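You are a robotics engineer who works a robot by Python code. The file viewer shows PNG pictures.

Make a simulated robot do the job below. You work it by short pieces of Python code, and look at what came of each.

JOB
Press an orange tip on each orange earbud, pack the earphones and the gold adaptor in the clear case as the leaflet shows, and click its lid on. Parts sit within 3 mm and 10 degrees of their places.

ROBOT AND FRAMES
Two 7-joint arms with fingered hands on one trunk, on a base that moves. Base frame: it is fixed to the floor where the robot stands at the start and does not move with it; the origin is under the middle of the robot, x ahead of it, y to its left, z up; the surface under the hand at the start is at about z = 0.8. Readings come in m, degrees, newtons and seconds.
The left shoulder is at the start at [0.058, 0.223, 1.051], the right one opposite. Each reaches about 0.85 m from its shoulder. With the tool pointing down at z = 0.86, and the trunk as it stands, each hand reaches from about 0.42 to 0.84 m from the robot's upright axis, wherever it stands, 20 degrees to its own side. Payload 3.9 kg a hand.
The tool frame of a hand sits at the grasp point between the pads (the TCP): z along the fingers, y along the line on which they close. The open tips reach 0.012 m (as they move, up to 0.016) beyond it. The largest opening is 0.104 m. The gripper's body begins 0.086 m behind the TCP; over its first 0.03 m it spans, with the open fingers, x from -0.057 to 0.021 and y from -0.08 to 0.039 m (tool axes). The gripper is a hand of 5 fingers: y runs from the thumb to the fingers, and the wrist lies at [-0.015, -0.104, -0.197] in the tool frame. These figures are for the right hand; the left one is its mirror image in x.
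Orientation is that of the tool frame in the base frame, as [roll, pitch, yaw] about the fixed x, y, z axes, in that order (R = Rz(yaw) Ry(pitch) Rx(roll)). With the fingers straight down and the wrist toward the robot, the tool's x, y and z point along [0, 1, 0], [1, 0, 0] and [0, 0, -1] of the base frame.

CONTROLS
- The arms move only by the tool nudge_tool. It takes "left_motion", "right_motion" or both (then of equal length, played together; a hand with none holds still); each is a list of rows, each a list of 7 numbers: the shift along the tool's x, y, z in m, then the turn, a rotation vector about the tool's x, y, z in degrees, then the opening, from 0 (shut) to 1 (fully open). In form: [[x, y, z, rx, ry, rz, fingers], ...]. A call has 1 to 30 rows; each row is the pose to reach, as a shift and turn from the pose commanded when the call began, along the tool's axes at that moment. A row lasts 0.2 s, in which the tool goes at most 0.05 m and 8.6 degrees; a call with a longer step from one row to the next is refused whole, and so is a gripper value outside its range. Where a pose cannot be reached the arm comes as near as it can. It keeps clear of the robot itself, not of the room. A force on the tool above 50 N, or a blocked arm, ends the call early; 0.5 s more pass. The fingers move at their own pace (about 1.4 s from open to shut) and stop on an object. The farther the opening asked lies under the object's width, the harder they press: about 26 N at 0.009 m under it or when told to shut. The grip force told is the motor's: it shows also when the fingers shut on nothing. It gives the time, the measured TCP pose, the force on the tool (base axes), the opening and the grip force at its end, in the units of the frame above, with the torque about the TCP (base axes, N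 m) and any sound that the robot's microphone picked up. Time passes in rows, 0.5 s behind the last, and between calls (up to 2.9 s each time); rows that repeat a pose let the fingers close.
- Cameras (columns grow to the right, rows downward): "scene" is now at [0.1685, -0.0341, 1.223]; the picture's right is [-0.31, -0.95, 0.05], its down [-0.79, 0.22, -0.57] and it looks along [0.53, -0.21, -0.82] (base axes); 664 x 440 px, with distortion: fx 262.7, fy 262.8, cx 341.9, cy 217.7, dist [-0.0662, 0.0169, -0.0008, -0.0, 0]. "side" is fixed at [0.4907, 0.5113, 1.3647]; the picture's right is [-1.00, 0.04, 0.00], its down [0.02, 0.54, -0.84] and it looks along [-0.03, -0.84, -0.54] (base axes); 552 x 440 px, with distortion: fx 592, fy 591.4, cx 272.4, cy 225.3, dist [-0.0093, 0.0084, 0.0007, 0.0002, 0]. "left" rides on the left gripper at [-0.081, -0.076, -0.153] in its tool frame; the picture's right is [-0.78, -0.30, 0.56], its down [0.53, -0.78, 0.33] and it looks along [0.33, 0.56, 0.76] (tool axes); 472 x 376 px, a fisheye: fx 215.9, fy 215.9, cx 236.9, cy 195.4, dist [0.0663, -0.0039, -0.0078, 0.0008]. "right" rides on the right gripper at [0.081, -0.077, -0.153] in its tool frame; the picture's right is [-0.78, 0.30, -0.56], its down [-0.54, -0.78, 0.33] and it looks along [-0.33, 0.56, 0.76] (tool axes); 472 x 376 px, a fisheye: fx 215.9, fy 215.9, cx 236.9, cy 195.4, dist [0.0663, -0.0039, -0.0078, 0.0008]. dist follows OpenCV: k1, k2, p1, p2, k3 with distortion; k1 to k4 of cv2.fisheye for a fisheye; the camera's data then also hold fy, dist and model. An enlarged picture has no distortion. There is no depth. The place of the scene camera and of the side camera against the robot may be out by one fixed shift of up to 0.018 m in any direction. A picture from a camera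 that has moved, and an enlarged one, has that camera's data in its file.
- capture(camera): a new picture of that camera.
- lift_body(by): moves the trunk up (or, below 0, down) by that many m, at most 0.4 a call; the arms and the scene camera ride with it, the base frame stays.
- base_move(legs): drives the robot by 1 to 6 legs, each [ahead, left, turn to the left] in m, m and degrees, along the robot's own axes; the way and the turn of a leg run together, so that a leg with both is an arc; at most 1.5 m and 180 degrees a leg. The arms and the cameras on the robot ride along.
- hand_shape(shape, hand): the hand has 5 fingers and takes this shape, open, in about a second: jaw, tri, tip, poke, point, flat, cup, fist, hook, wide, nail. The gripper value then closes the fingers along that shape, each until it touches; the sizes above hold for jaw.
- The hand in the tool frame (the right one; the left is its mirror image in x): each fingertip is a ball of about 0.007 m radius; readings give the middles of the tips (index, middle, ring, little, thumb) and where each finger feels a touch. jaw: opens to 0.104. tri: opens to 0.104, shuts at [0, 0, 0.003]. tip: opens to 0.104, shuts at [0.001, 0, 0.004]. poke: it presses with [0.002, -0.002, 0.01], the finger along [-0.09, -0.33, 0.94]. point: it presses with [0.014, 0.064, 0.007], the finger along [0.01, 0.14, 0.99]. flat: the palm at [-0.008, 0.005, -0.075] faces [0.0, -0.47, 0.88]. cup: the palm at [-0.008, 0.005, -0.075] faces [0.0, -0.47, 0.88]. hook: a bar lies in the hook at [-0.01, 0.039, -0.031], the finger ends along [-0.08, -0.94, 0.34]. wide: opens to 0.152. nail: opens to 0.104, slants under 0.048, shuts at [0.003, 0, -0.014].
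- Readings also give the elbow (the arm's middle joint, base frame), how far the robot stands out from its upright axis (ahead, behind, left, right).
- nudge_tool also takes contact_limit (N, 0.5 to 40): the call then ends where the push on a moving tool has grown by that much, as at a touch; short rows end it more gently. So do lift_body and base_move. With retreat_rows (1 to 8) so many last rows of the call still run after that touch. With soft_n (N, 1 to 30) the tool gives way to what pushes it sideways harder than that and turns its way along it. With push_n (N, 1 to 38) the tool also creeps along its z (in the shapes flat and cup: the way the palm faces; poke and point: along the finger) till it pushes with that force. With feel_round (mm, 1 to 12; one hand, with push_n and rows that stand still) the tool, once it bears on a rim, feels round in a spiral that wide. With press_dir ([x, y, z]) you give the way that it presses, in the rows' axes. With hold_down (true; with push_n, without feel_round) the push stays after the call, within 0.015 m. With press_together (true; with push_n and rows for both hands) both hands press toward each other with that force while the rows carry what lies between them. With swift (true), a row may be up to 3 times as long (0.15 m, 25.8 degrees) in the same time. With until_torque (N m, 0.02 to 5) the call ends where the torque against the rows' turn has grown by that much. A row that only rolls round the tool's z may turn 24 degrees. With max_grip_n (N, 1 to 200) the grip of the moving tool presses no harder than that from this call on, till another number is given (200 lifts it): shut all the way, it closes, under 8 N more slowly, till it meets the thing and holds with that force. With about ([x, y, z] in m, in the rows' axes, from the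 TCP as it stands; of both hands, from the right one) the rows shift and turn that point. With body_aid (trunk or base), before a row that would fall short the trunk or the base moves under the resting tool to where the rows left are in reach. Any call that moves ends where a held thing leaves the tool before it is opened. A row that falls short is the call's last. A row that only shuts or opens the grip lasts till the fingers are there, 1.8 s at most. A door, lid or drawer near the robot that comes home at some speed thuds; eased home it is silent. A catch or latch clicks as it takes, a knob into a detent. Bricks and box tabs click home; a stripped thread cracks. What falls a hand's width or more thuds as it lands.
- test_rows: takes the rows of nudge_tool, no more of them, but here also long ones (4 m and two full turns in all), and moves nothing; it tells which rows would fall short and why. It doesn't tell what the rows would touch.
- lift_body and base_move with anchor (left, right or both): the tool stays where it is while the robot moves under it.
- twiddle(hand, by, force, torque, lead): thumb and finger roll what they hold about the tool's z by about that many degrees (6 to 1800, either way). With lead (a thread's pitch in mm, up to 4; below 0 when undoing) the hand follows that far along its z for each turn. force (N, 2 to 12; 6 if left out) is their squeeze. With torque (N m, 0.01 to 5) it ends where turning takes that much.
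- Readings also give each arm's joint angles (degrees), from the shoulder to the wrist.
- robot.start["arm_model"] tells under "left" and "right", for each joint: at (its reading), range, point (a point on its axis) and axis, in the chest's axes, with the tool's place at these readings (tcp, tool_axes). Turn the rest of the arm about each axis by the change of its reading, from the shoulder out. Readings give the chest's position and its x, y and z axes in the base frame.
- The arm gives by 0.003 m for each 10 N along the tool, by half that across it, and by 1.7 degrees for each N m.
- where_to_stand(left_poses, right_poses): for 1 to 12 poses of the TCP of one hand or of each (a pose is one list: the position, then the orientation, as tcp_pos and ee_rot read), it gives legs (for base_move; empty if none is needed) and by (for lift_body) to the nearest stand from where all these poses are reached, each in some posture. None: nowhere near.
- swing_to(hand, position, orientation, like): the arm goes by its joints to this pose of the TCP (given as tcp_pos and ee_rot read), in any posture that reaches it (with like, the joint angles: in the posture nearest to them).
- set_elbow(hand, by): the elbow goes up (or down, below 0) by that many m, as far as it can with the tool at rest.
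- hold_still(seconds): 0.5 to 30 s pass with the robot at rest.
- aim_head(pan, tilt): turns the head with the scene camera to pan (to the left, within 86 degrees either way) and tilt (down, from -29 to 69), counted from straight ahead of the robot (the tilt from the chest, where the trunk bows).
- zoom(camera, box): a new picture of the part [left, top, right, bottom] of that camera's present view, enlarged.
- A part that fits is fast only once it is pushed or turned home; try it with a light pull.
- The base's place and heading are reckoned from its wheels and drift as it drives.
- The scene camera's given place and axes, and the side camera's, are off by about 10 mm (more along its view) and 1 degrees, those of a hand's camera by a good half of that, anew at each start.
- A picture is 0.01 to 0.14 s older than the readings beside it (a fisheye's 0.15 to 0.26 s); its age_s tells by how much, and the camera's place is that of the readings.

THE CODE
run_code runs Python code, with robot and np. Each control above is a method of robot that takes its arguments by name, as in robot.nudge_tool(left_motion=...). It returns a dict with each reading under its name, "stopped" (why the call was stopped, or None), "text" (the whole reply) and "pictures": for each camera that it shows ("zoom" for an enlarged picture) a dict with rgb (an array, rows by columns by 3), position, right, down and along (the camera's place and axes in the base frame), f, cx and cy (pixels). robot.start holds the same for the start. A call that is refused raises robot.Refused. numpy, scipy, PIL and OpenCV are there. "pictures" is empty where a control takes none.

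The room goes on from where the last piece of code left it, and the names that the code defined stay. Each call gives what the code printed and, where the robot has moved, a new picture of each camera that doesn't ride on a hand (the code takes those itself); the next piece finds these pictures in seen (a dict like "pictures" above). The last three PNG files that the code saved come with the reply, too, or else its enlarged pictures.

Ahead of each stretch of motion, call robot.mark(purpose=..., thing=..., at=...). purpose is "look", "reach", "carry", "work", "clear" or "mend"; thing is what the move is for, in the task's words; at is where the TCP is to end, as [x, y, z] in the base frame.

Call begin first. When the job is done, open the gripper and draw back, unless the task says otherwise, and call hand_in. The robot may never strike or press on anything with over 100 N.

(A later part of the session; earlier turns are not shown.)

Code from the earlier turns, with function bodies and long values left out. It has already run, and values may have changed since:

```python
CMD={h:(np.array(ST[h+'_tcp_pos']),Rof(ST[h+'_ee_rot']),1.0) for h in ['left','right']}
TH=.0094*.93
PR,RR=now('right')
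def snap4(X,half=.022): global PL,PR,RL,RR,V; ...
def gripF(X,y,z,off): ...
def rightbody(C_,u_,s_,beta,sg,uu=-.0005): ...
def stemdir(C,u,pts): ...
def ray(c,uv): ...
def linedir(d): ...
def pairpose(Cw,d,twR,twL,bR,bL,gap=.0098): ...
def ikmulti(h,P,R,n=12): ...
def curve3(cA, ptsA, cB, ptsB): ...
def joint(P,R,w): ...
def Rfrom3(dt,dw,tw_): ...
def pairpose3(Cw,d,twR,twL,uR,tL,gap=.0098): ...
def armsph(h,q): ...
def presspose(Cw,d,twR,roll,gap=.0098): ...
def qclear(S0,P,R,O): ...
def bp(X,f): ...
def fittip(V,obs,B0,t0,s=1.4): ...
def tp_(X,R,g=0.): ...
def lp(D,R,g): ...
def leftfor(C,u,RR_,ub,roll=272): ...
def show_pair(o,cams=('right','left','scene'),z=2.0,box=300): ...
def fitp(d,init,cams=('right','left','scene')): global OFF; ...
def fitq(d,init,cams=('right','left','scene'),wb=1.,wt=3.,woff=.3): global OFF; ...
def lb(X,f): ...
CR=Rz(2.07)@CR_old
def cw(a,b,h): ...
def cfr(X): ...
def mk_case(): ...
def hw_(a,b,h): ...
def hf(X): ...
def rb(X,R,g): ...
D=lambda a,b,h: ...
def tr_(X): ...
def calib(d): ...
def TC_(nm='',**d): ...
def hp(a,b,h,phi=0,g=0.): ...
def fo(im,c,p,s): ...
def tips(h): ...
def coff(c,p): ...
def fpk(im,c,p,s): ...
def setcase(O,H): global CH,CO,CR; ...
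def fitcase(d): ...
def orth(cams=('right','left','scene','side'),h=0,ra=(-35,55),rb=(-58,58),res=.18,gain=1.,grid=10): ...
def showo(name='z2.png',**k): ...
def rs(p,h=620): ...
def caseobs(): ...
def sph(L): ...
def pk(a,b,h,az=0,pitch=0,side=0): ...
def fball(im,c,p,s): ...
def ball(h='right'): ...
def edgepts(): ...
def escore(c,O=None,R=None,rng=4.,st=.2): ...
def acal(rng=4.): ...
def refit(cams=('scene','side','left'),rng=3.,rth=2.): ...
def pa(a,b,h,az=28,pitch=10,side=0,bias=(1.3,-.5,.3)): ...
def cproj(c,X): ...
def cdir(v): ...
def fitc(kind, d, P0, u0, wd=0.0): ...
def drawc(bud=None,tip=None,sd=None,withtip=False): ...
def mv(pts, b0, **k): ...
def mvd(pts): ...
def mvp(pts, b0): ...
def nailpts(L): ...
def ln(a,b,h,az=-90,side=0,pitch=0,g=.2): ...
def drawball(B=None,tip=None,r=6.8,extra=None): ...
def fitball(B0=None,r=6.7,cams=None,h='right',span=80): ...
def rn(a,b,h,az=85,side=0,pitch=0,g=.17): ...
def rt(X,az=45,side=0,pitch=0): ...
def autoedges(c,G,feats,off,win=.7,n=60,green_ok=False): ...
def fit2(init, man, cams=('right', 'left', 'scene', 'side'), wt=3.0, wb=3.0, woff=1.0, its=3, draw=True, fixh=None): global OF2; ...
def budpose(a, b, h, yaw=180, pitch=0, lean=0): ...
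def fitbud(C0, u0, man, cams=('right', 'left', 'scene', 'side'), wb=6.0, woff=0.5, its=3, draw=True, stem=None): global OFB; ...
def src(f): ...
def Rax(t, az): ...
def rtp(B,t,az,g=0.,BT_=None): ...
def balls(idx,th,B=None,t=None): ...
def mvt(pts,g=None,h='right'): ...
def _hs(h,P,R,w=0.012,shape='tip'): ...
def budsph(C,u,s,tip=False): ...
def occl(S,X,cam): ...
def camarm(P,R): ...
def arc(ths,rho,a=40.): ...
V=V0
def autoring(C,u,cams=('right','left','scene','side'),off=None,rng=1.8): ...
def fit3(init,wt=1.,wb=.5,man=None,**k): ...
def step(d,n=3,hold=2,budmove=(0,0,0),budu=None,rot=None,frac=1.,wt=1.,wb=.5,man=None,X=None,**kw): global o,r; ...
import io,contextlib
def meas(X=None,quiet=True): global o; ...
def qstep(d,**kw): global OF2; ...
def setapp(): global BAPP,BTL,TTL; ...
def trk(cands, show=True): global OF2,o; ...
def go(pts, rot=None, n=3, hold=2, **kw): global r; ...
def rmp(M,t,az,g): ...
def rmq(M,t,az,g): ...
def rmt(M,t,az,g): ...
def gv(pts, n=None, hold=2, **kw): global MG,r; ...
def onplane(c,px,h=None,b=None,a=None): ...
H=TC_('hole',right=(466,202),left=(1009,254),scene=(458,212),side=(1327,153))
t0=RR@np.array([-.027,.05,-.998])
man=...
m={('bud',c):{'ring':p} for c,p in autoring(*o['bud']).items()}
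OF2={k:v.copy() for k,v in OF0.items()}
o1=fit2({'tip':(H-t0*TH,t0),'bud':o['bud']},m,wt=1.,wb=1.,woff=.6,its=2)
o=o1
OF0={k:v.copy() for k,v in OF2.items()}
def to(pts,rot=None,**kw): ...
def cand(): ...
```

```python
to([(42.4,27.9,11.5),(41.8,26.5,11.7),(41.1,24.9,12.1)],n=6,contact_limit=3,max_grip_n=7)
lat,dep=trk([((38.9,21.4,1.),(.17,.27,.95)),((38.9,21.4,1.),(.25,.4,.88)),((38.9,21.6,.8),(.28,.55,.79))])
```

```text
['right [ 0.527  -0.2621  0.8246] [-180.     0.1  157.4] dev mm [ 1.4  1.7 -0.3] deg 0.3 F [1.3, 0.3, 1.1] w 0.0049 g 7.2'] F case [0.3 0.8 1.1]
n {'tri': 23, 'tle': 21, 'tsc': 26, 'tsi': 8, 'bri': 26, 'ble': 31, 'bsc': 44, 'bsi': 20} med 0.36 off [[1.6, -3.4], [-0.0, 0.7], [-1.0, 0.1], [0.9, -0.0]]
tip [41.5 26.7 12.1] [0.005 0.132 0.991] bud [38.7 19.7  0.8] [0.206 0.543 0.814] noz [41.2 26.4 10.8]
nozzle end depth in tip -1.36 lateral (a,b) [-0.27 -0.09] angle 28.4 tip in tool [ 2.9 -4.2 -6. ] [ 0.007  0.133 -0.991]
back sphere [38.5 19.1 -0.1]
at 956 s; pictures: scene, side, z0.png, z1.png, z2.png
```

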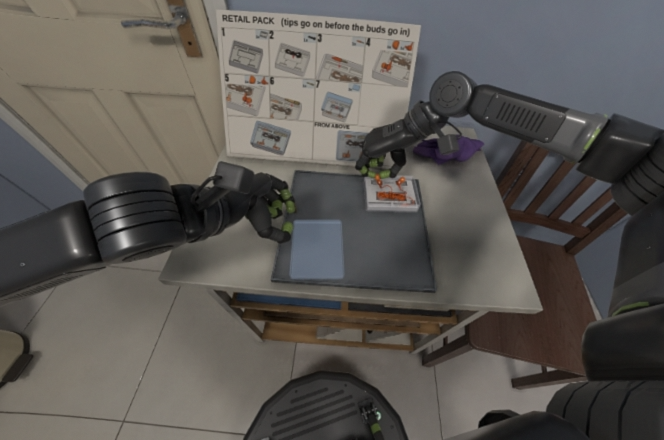

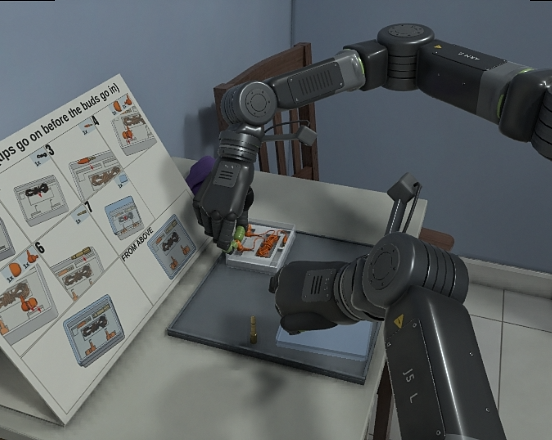

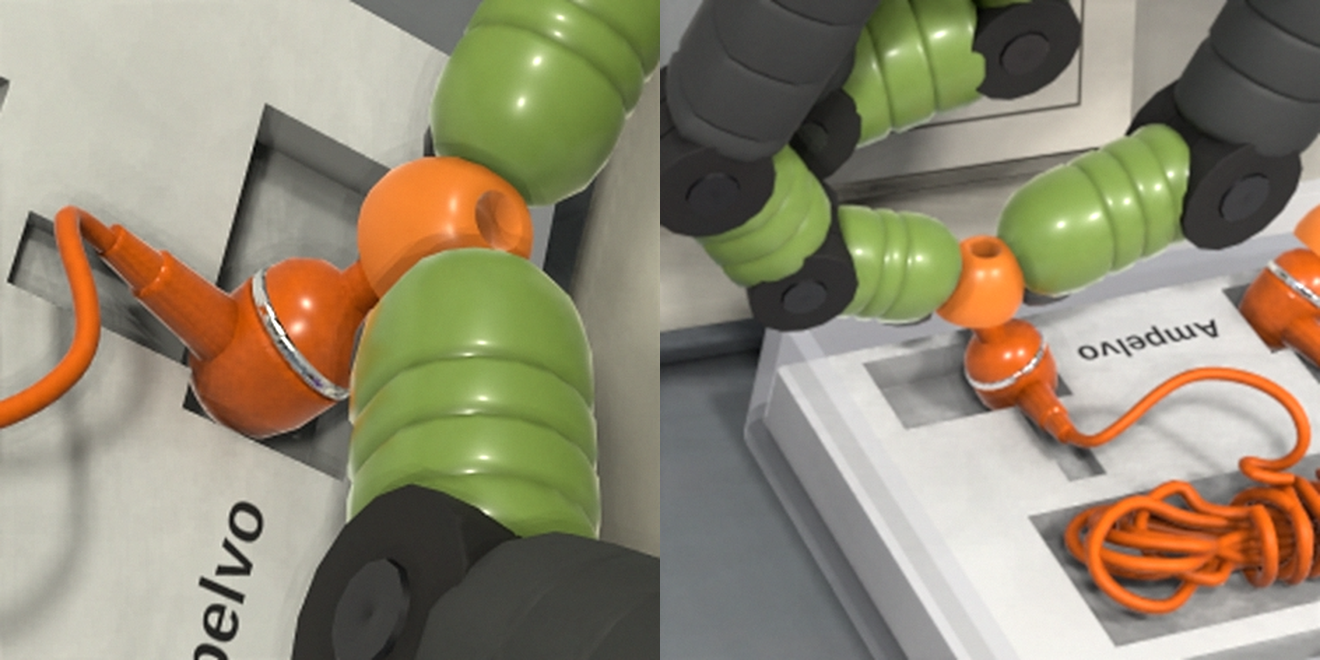

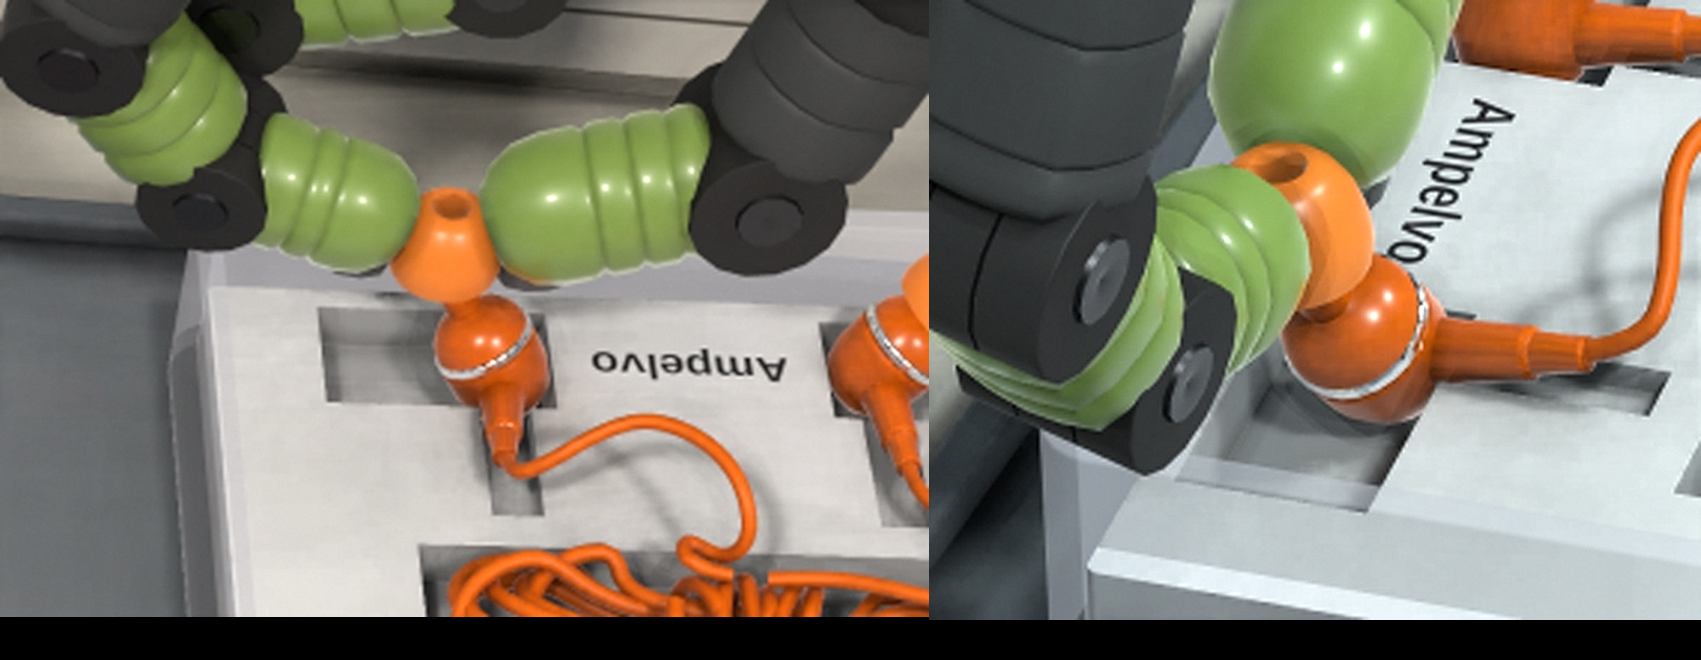

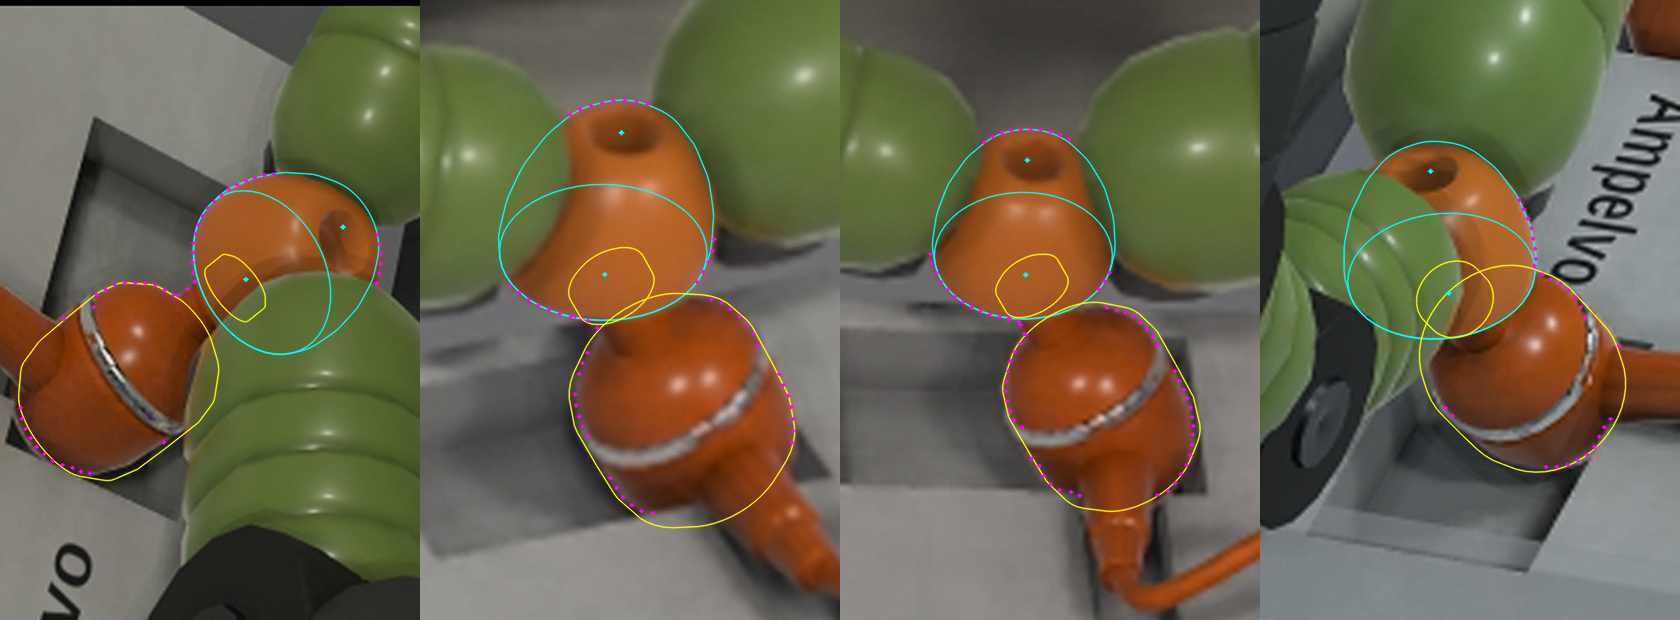

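```python
setapp()
go([(0,-.3,.7),(-.5,-1.5,1.15),(-1.1,-2.8,1.4)],n=6,contact_limit=3)
lat,dep=trk([((38.7,19.7,1.),(.12,.27,.95)),((38.7,19.7,1.),(.2,.4,.88)),((38.7,19.7,.8),(.21,.54,.81)),((38.2,17.5,.8),(.21,.54,.81))])
```

```text
['right [ 0.5245 -0.2668  0.8262] [-180.     0.1  157.4] dev mm [ 0.8 -0.6 -0.1] deg 0.3 F [0.4, -0.2, 0.2] w 0.0047 g 6.5'] F case [ 0.2 -0.3  0.2]
n {'tri': 21, 'tle': 19, 'tsc': 22, 'tsi': 11, 'bri': 16, 'ble': 19, 'bsc': 30, 'bsi': 13} med 0.36 off [[1.5, -2.7], [-0.0, 0.7], [-1.0, 0.1], [0.9, -0.0]]
tip [39.7 23.2 13.4] [0.002 0.121 0.993] bud [38.9 19.4  1.4] [-0.033  0.332  0.943] noz [38.5 23.4 13. ]
nozzle end depth in tip -0.37 lateral (a,b) [-1.14  0.33] angle 12.6 tip in tool [ 3.3 -3.6 -6.1] [ 0.008  0.121 -0.993]
back sphere [39.  19.   0.3]
at 957 s; pictures: scene, side, z0.png, z1.png, z2.png
```

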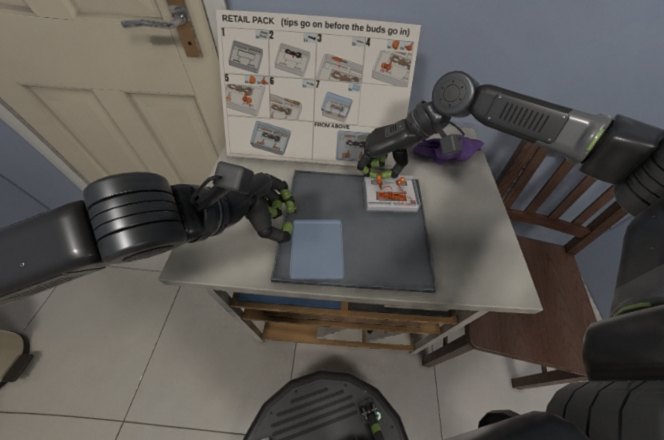

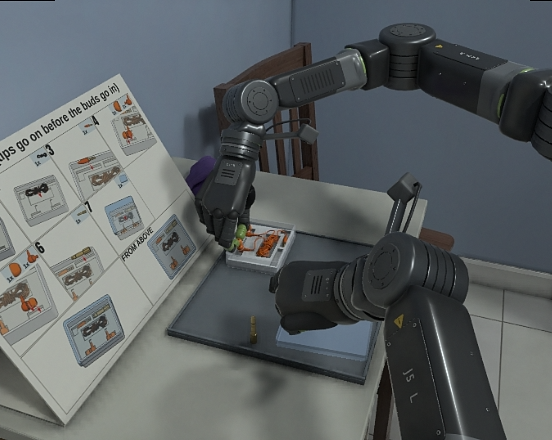

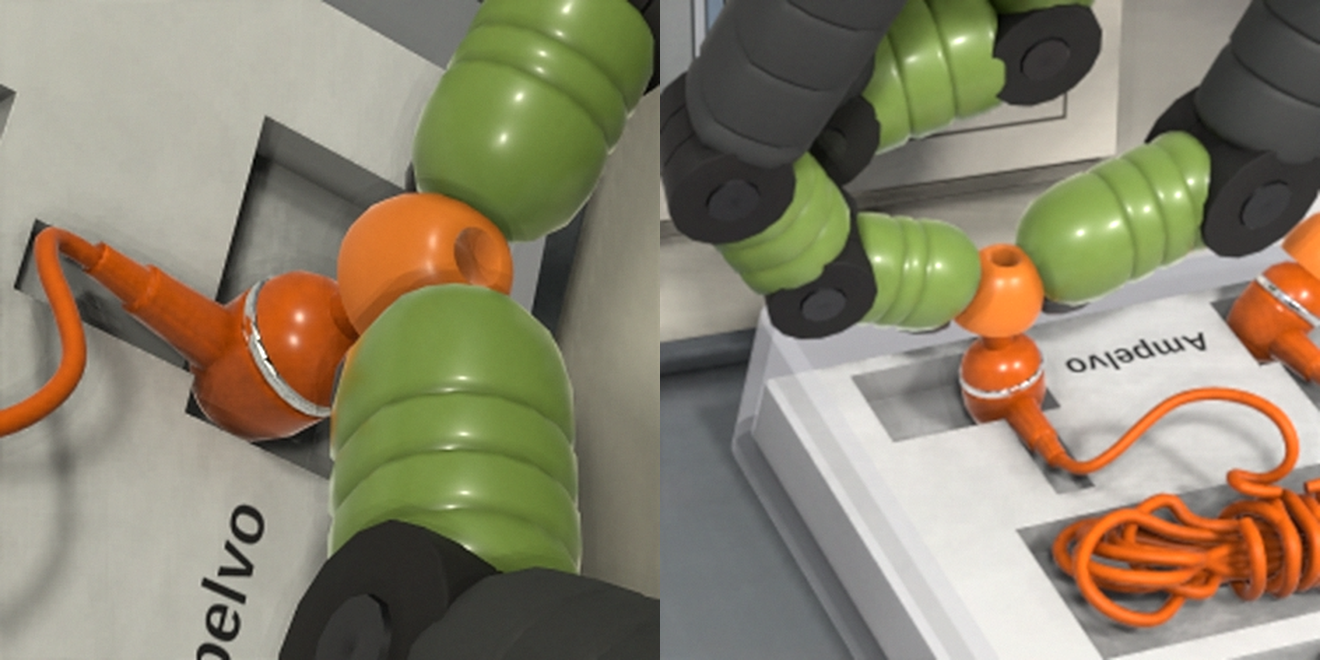

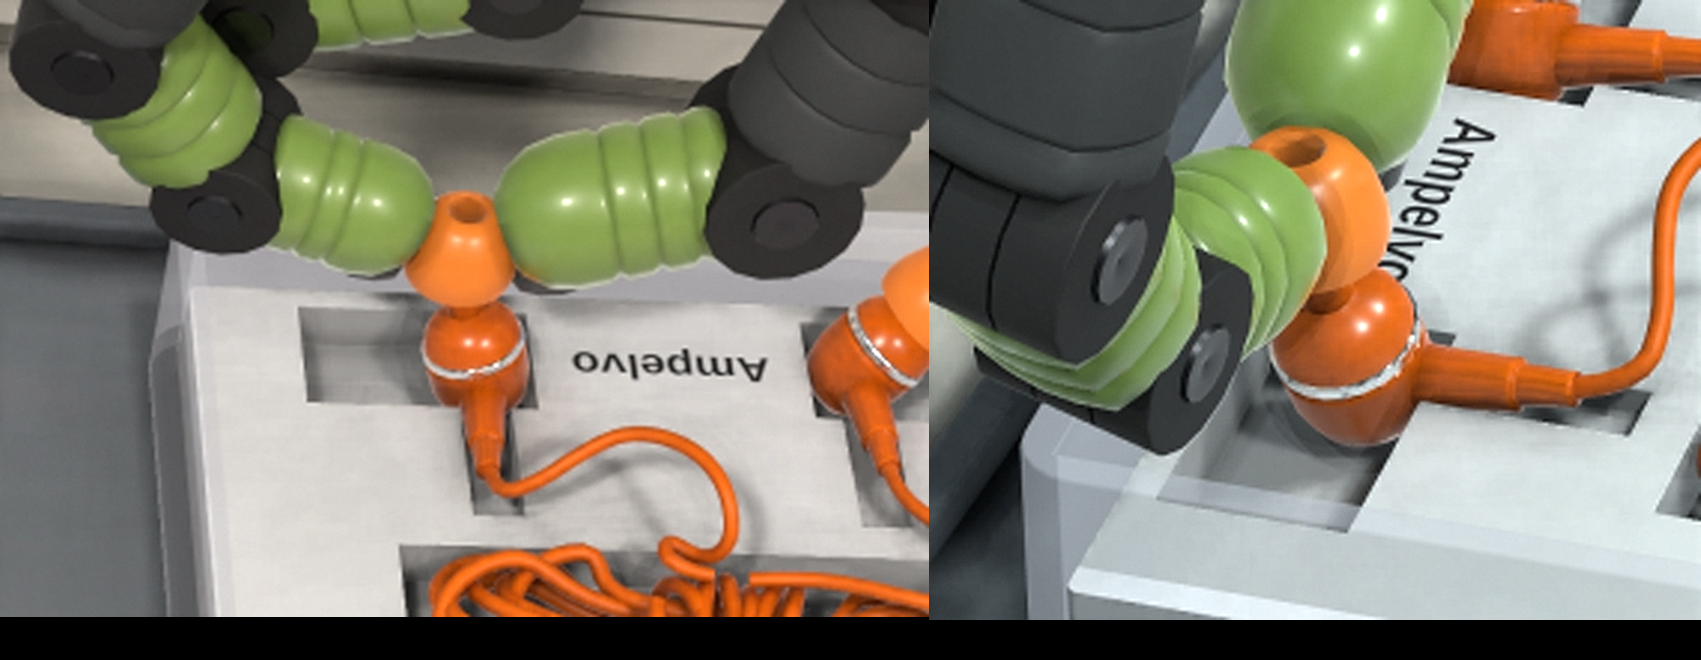

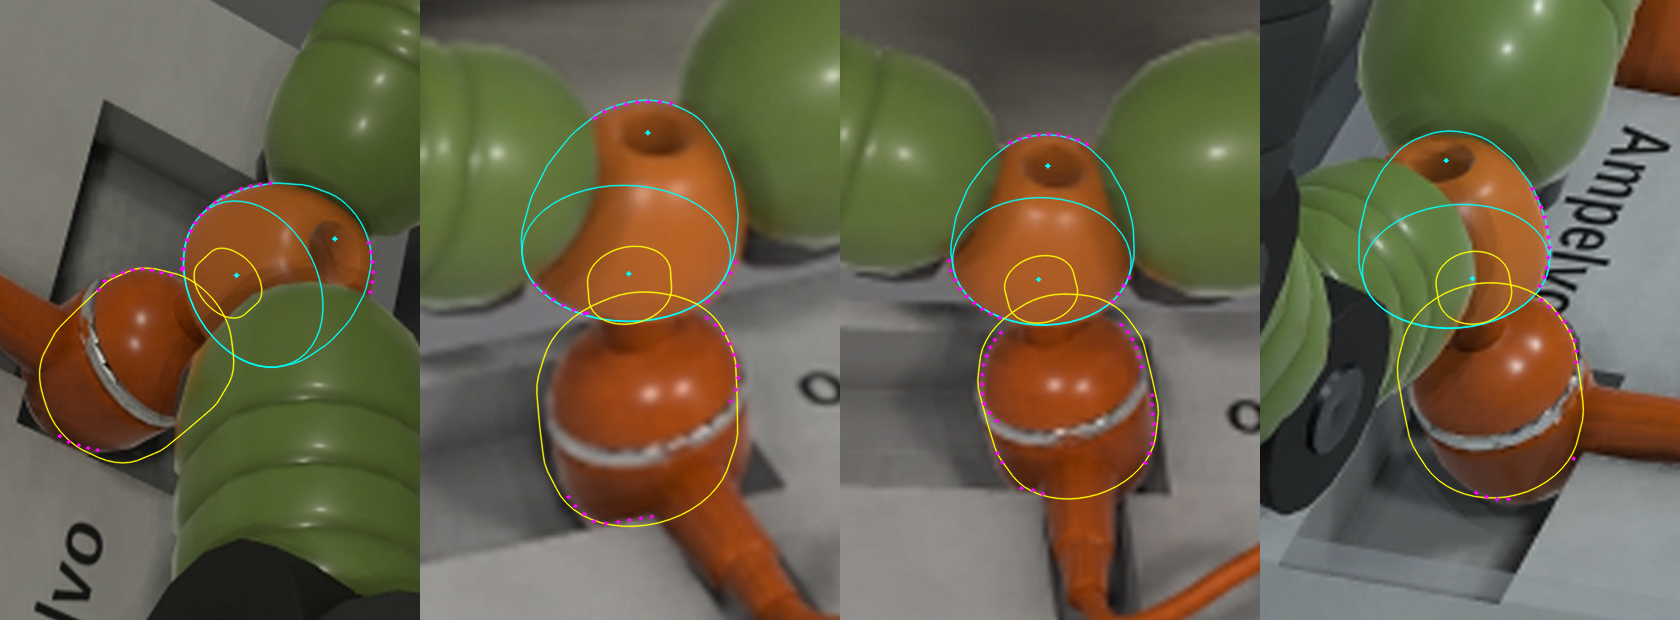

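```python
VS=dict(V);PRs,RRs=PR.copy(),RR.copy()
man={('bud','right'):{'ring':[(262,283),(248,320),(262,365),(295,402),(325,412)]},('bud','left'):{'ring':[(963,380),(980,392),(1005,394),(1028,385),(1042,372)]},('bud','scene'):{'ring':[(425,360),(440,373),(465,375),(495,367),(520,350)]},('bud','side'):{'ring':[(1280,380),(1310,393),(1350,390),(1390,372),(1420,337)]},
('tip','right'):{'hole':[(475,256)]},('tip','left'):{'hole':[(1003,257)]},('tip','scene'):{'hole':[(466,209)]},('tip','side'):{'hole':[(1304,149)]}}
o=fit2({'tip':o['tip'],'bud':(cw(38,19.2,.8),cdir((.17,.33,.93)))},man,wt=1.,wb=1.,woff=.2)
snap4(cw(15,5,0),.05);refit()
print(cfr(o['tip'][0]),cfr(o['bud'][0]))
```

```text
n {'tri': 21, 'tle': 19, 'tsc': 23, 'tsi': 11, 'bri': 31, 'ble': 24, 'bsc': 36, 'bsi': 25} med 0.49 off [[1.5, -2.6], [-0.0, 0.7], [-1.0, 0.1], [0.9, -0.0]]
tip [39.7 23.2 13.4] [-0.004  0.102  0.995] bud [37.9 19.3  1.1] [0.123 0.301 0.946] noz [39.4 23.  12.8]
nozzle end depth in tip -0.61 lateral (a,b) [-0.28 -0.14] angle 13.8 tip in tool [ 3.3 -3.5 -6.1] [ 0.012  0.101 -0.995]
[('right', 660), ('left', 660), ('scene', 929), ('side', 772)]
case moved [-1.49 -2.15 -0.26] score 261 CH -17.3
offsets right [ 2.  -2.6] (61) | left [0.  0.6] (78) | scene [-1.2  0.2] (94) | side [0.  0.2] (85)
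[41.1 25.6 13.4] [39.3 21.6  1.1]
at 957 s; pictures: z2.png, z0.png, z1.png
```

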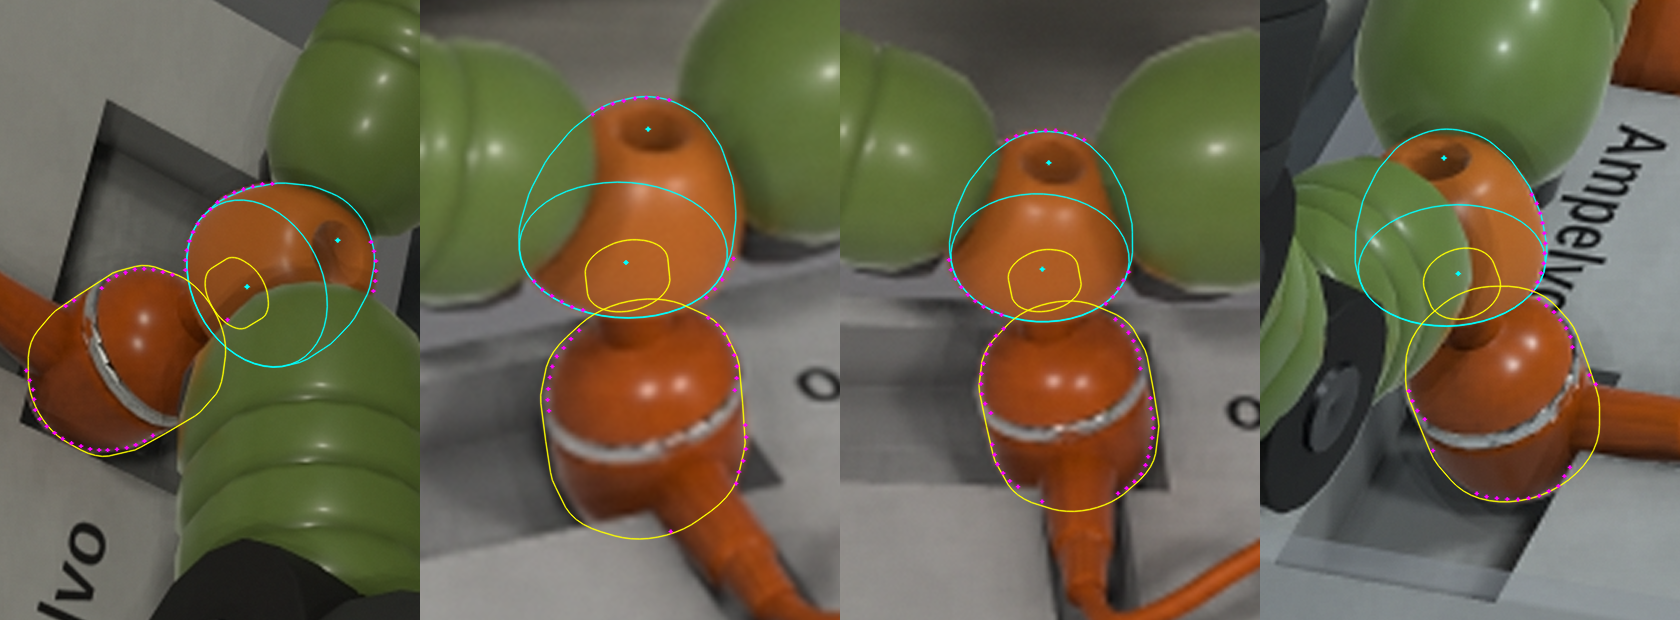

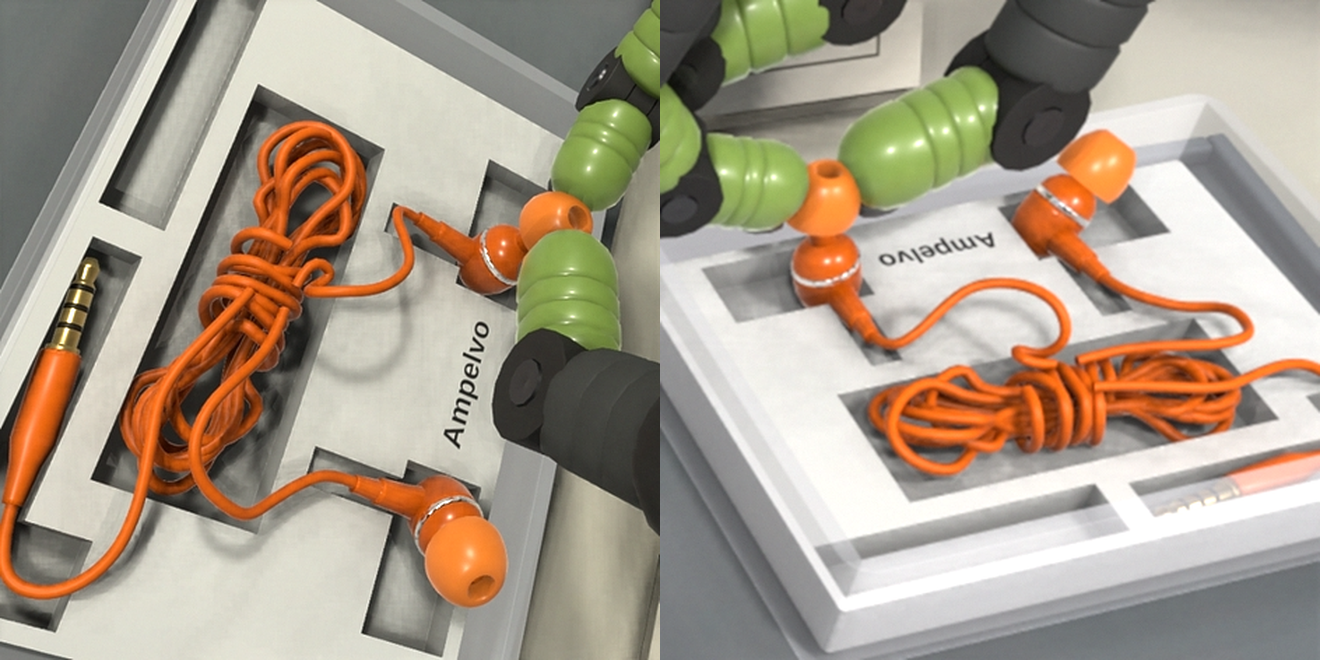

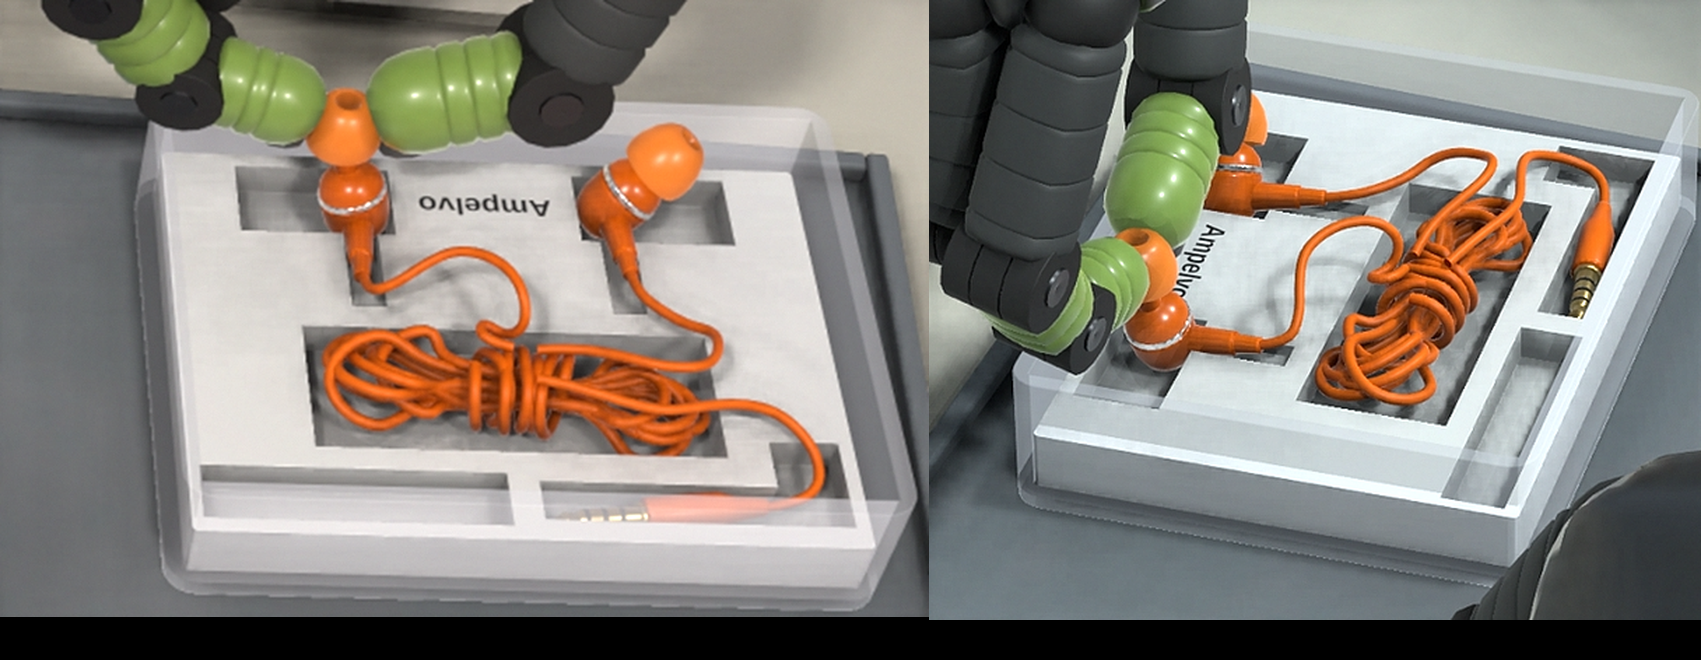

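```python
def trkm(cands):
    global o
    lat,dep=trk(cands,show=False)
    with contextlib.redirect_stdout(io.StringIO()) as f:
        o=fit3(o,wb=1.5);o=fit3(o,wb=1.)
    print('\n'.join(f.getvalue().splitlines()[-4:]))
    B,t=o['tip'];C,u=o['bud'];d=C+u*.0123-B;return (d-t*(d@t))@CR*1e3,d@t*1e3
snap4(o['tip'][0],.02);setapp()
go([(-.6,-2,.05),(-1.2,-4.1,-.3)],rot=(6.3,1.5,0),n=6,contact_limit=3)
lat,dep=trkm([((39.3,21.4,1.1),(.04,0,1)),((39.3,21.5,1.1),(.08,.12,1)),((39.,21.2,1.1),(0,-.08,1)),((39.3,21.6,1.1),(.12,.25,.96))])
```

```text
[('right', 660), ('left', 660), ('scene', 929), ('side', 772)]
['right [ 0.522  -0.2692  0.8265] [173.8  -2.2 157.1] dev mm [ 0.6 -0.2  0.2] deg 0.2 F [1.0, -0.2, 1.4] w 0.0047 g 6.9'] F case [0.2 0.5 0.9]
back sphere [39.6 20.6 -0.7]
ring {'right': 6, 'left': 8, 'scene': 8, 'side': 7}
n {'tri': 17, 'tle': 21, 'tsc': 22, 'tsi': 15, 'bri': 19, 'ble': 40, 'bsc': 37, 'bsi': 44} med 0.35 off [[1.0, -3.9], [-0.0, 0.7], [-1.0, 0.1], [0.9, -0.0]]
tip [40.8 20.8 13.3] [ 0.029 -0.026  0.999] bud [39.7 20.6  0.4] [0.105 0.017 0.994] noz [41.  20.8 12.6]
nozzle end depth in tip -0.66 lateral (a,b) [0.16 0.03] angle 5.0 tip in tool [ 1.9 -4.  -5.7] [ 0.006  0.088 -0.996]
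at 959 s; pictures: scene, side, z0.png, z1.png, z2.png
```

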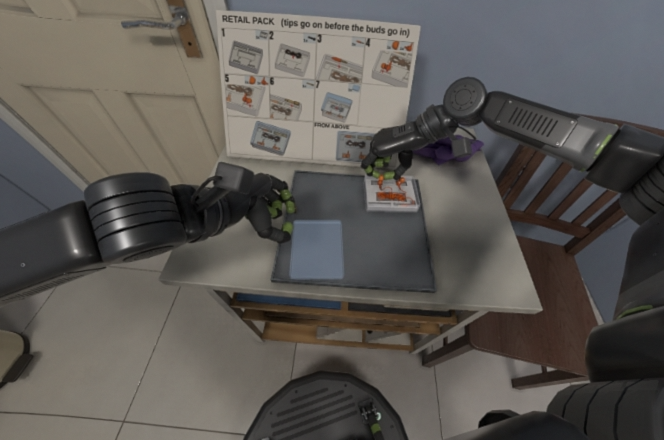

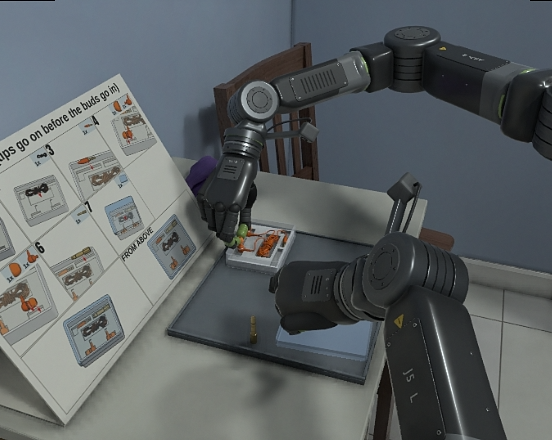

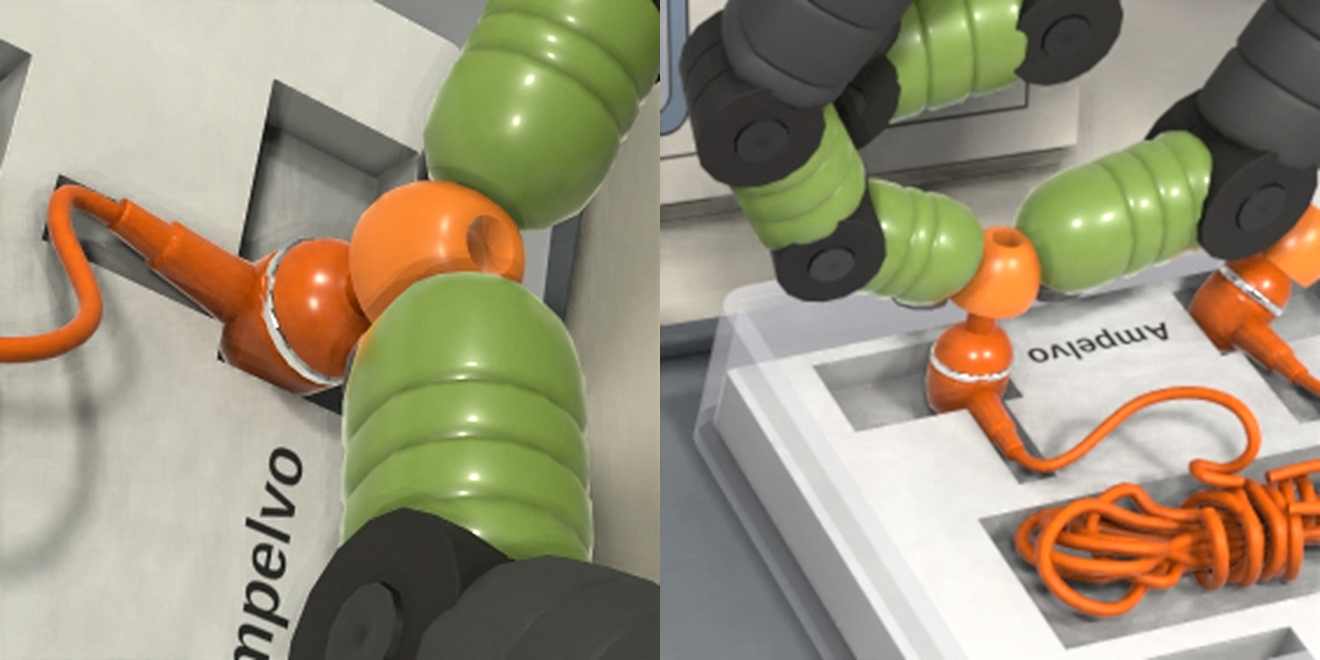

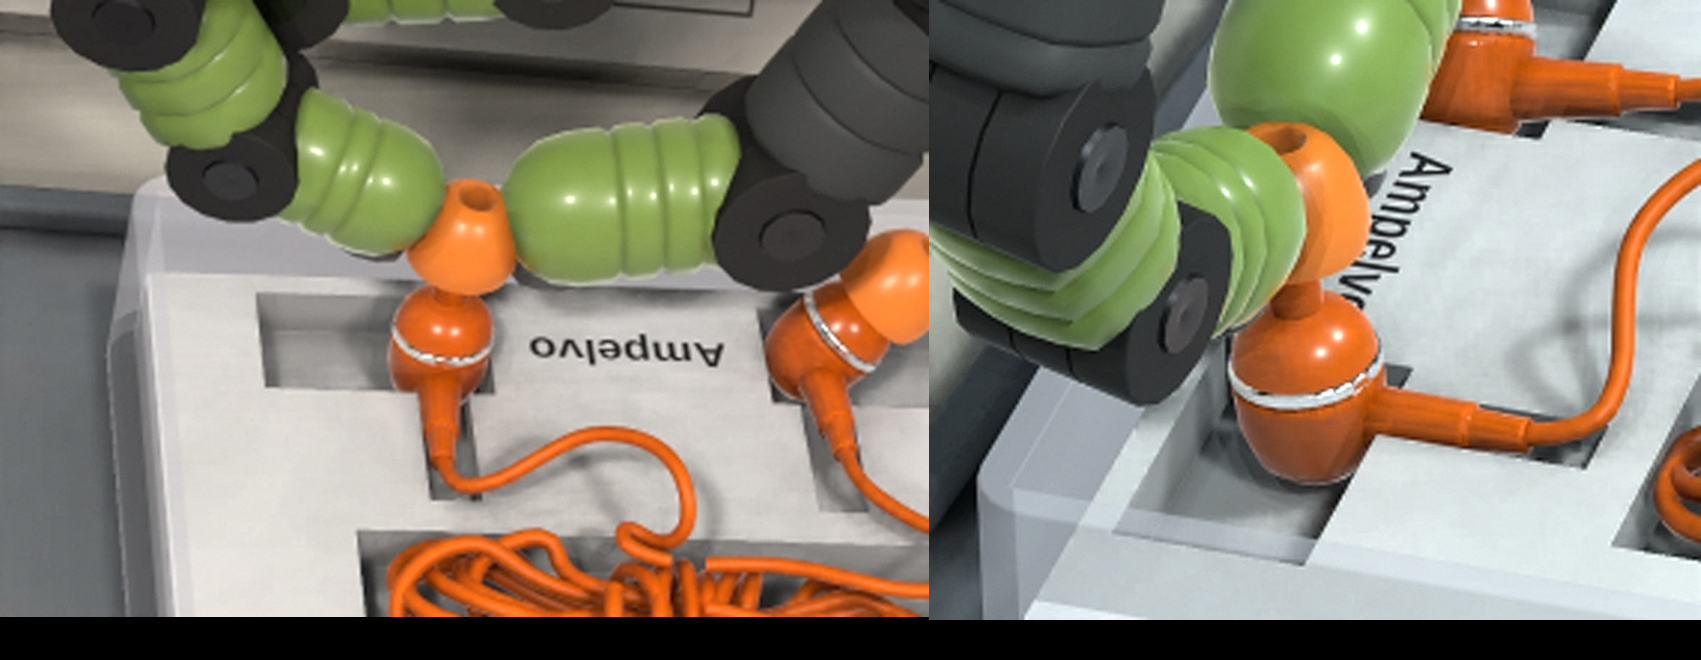

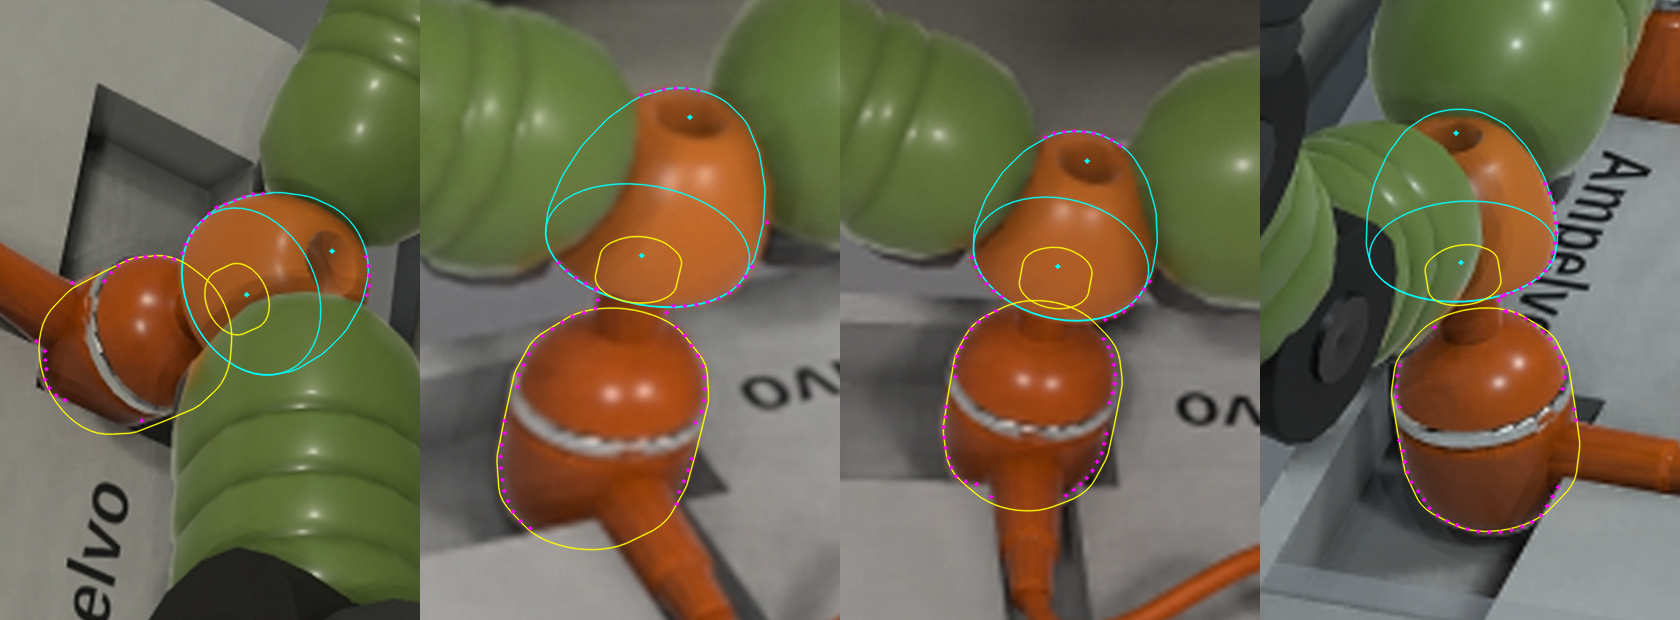

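```python
import time
robot.mark(purpose="work",thing="orange tip onto right earbud",at=[0.5215,-0.269,0.8215])
setapp(); go([(-.5,0,-2.3)],n=3,contact_limit=5,max_grip_n=8); print(trkm(cand()))
```

```text
['right [ 0.5212 -0.2695  0.8256] [173.8  -2.2 157.1] dev mm [ 0.3 -0.6  1.6] deg 0.2 F [0.3, -0.2, 2.2] w 0.0048 g 7.7'] F case [0.8 0.4 2.2]
back sphere [40.1 20.5 -0.8]
ring {'right': 6, 'left': 7, 'scene': 8, 'side': 7}
n {'tri': 17, 'tle': 18, 'tsc': 20, 'tsi': 13, 'bri': 16, 'ble': 20, 'bsc': 35, 'bsi': 27} med 0.35 off [[1.6, -3.7], [-0.0, 0.7], [-1.0, 0.1], [0.9, -0.0]]
tip [40.2 20.8 12.2] [ 0.052 -0.033  0.998] bud [40.  20.6  0.2] [-0.001  0.023  1.   ] noz [40.  20.9 12.5]
nozzle end depth in tip 0.27 lateral (a,b) [-0.28  0.06] angle 4.4 tip in tool [ 3.1 -4.6 -6.2] [-0.018  0.083 -0.996]
(array([-0.2846,  0.0621,  0.0168]), np.float64(0.27150243028484594))
at 961 s; pictures: scene, side, z0.png, z1.png, z2.png
```

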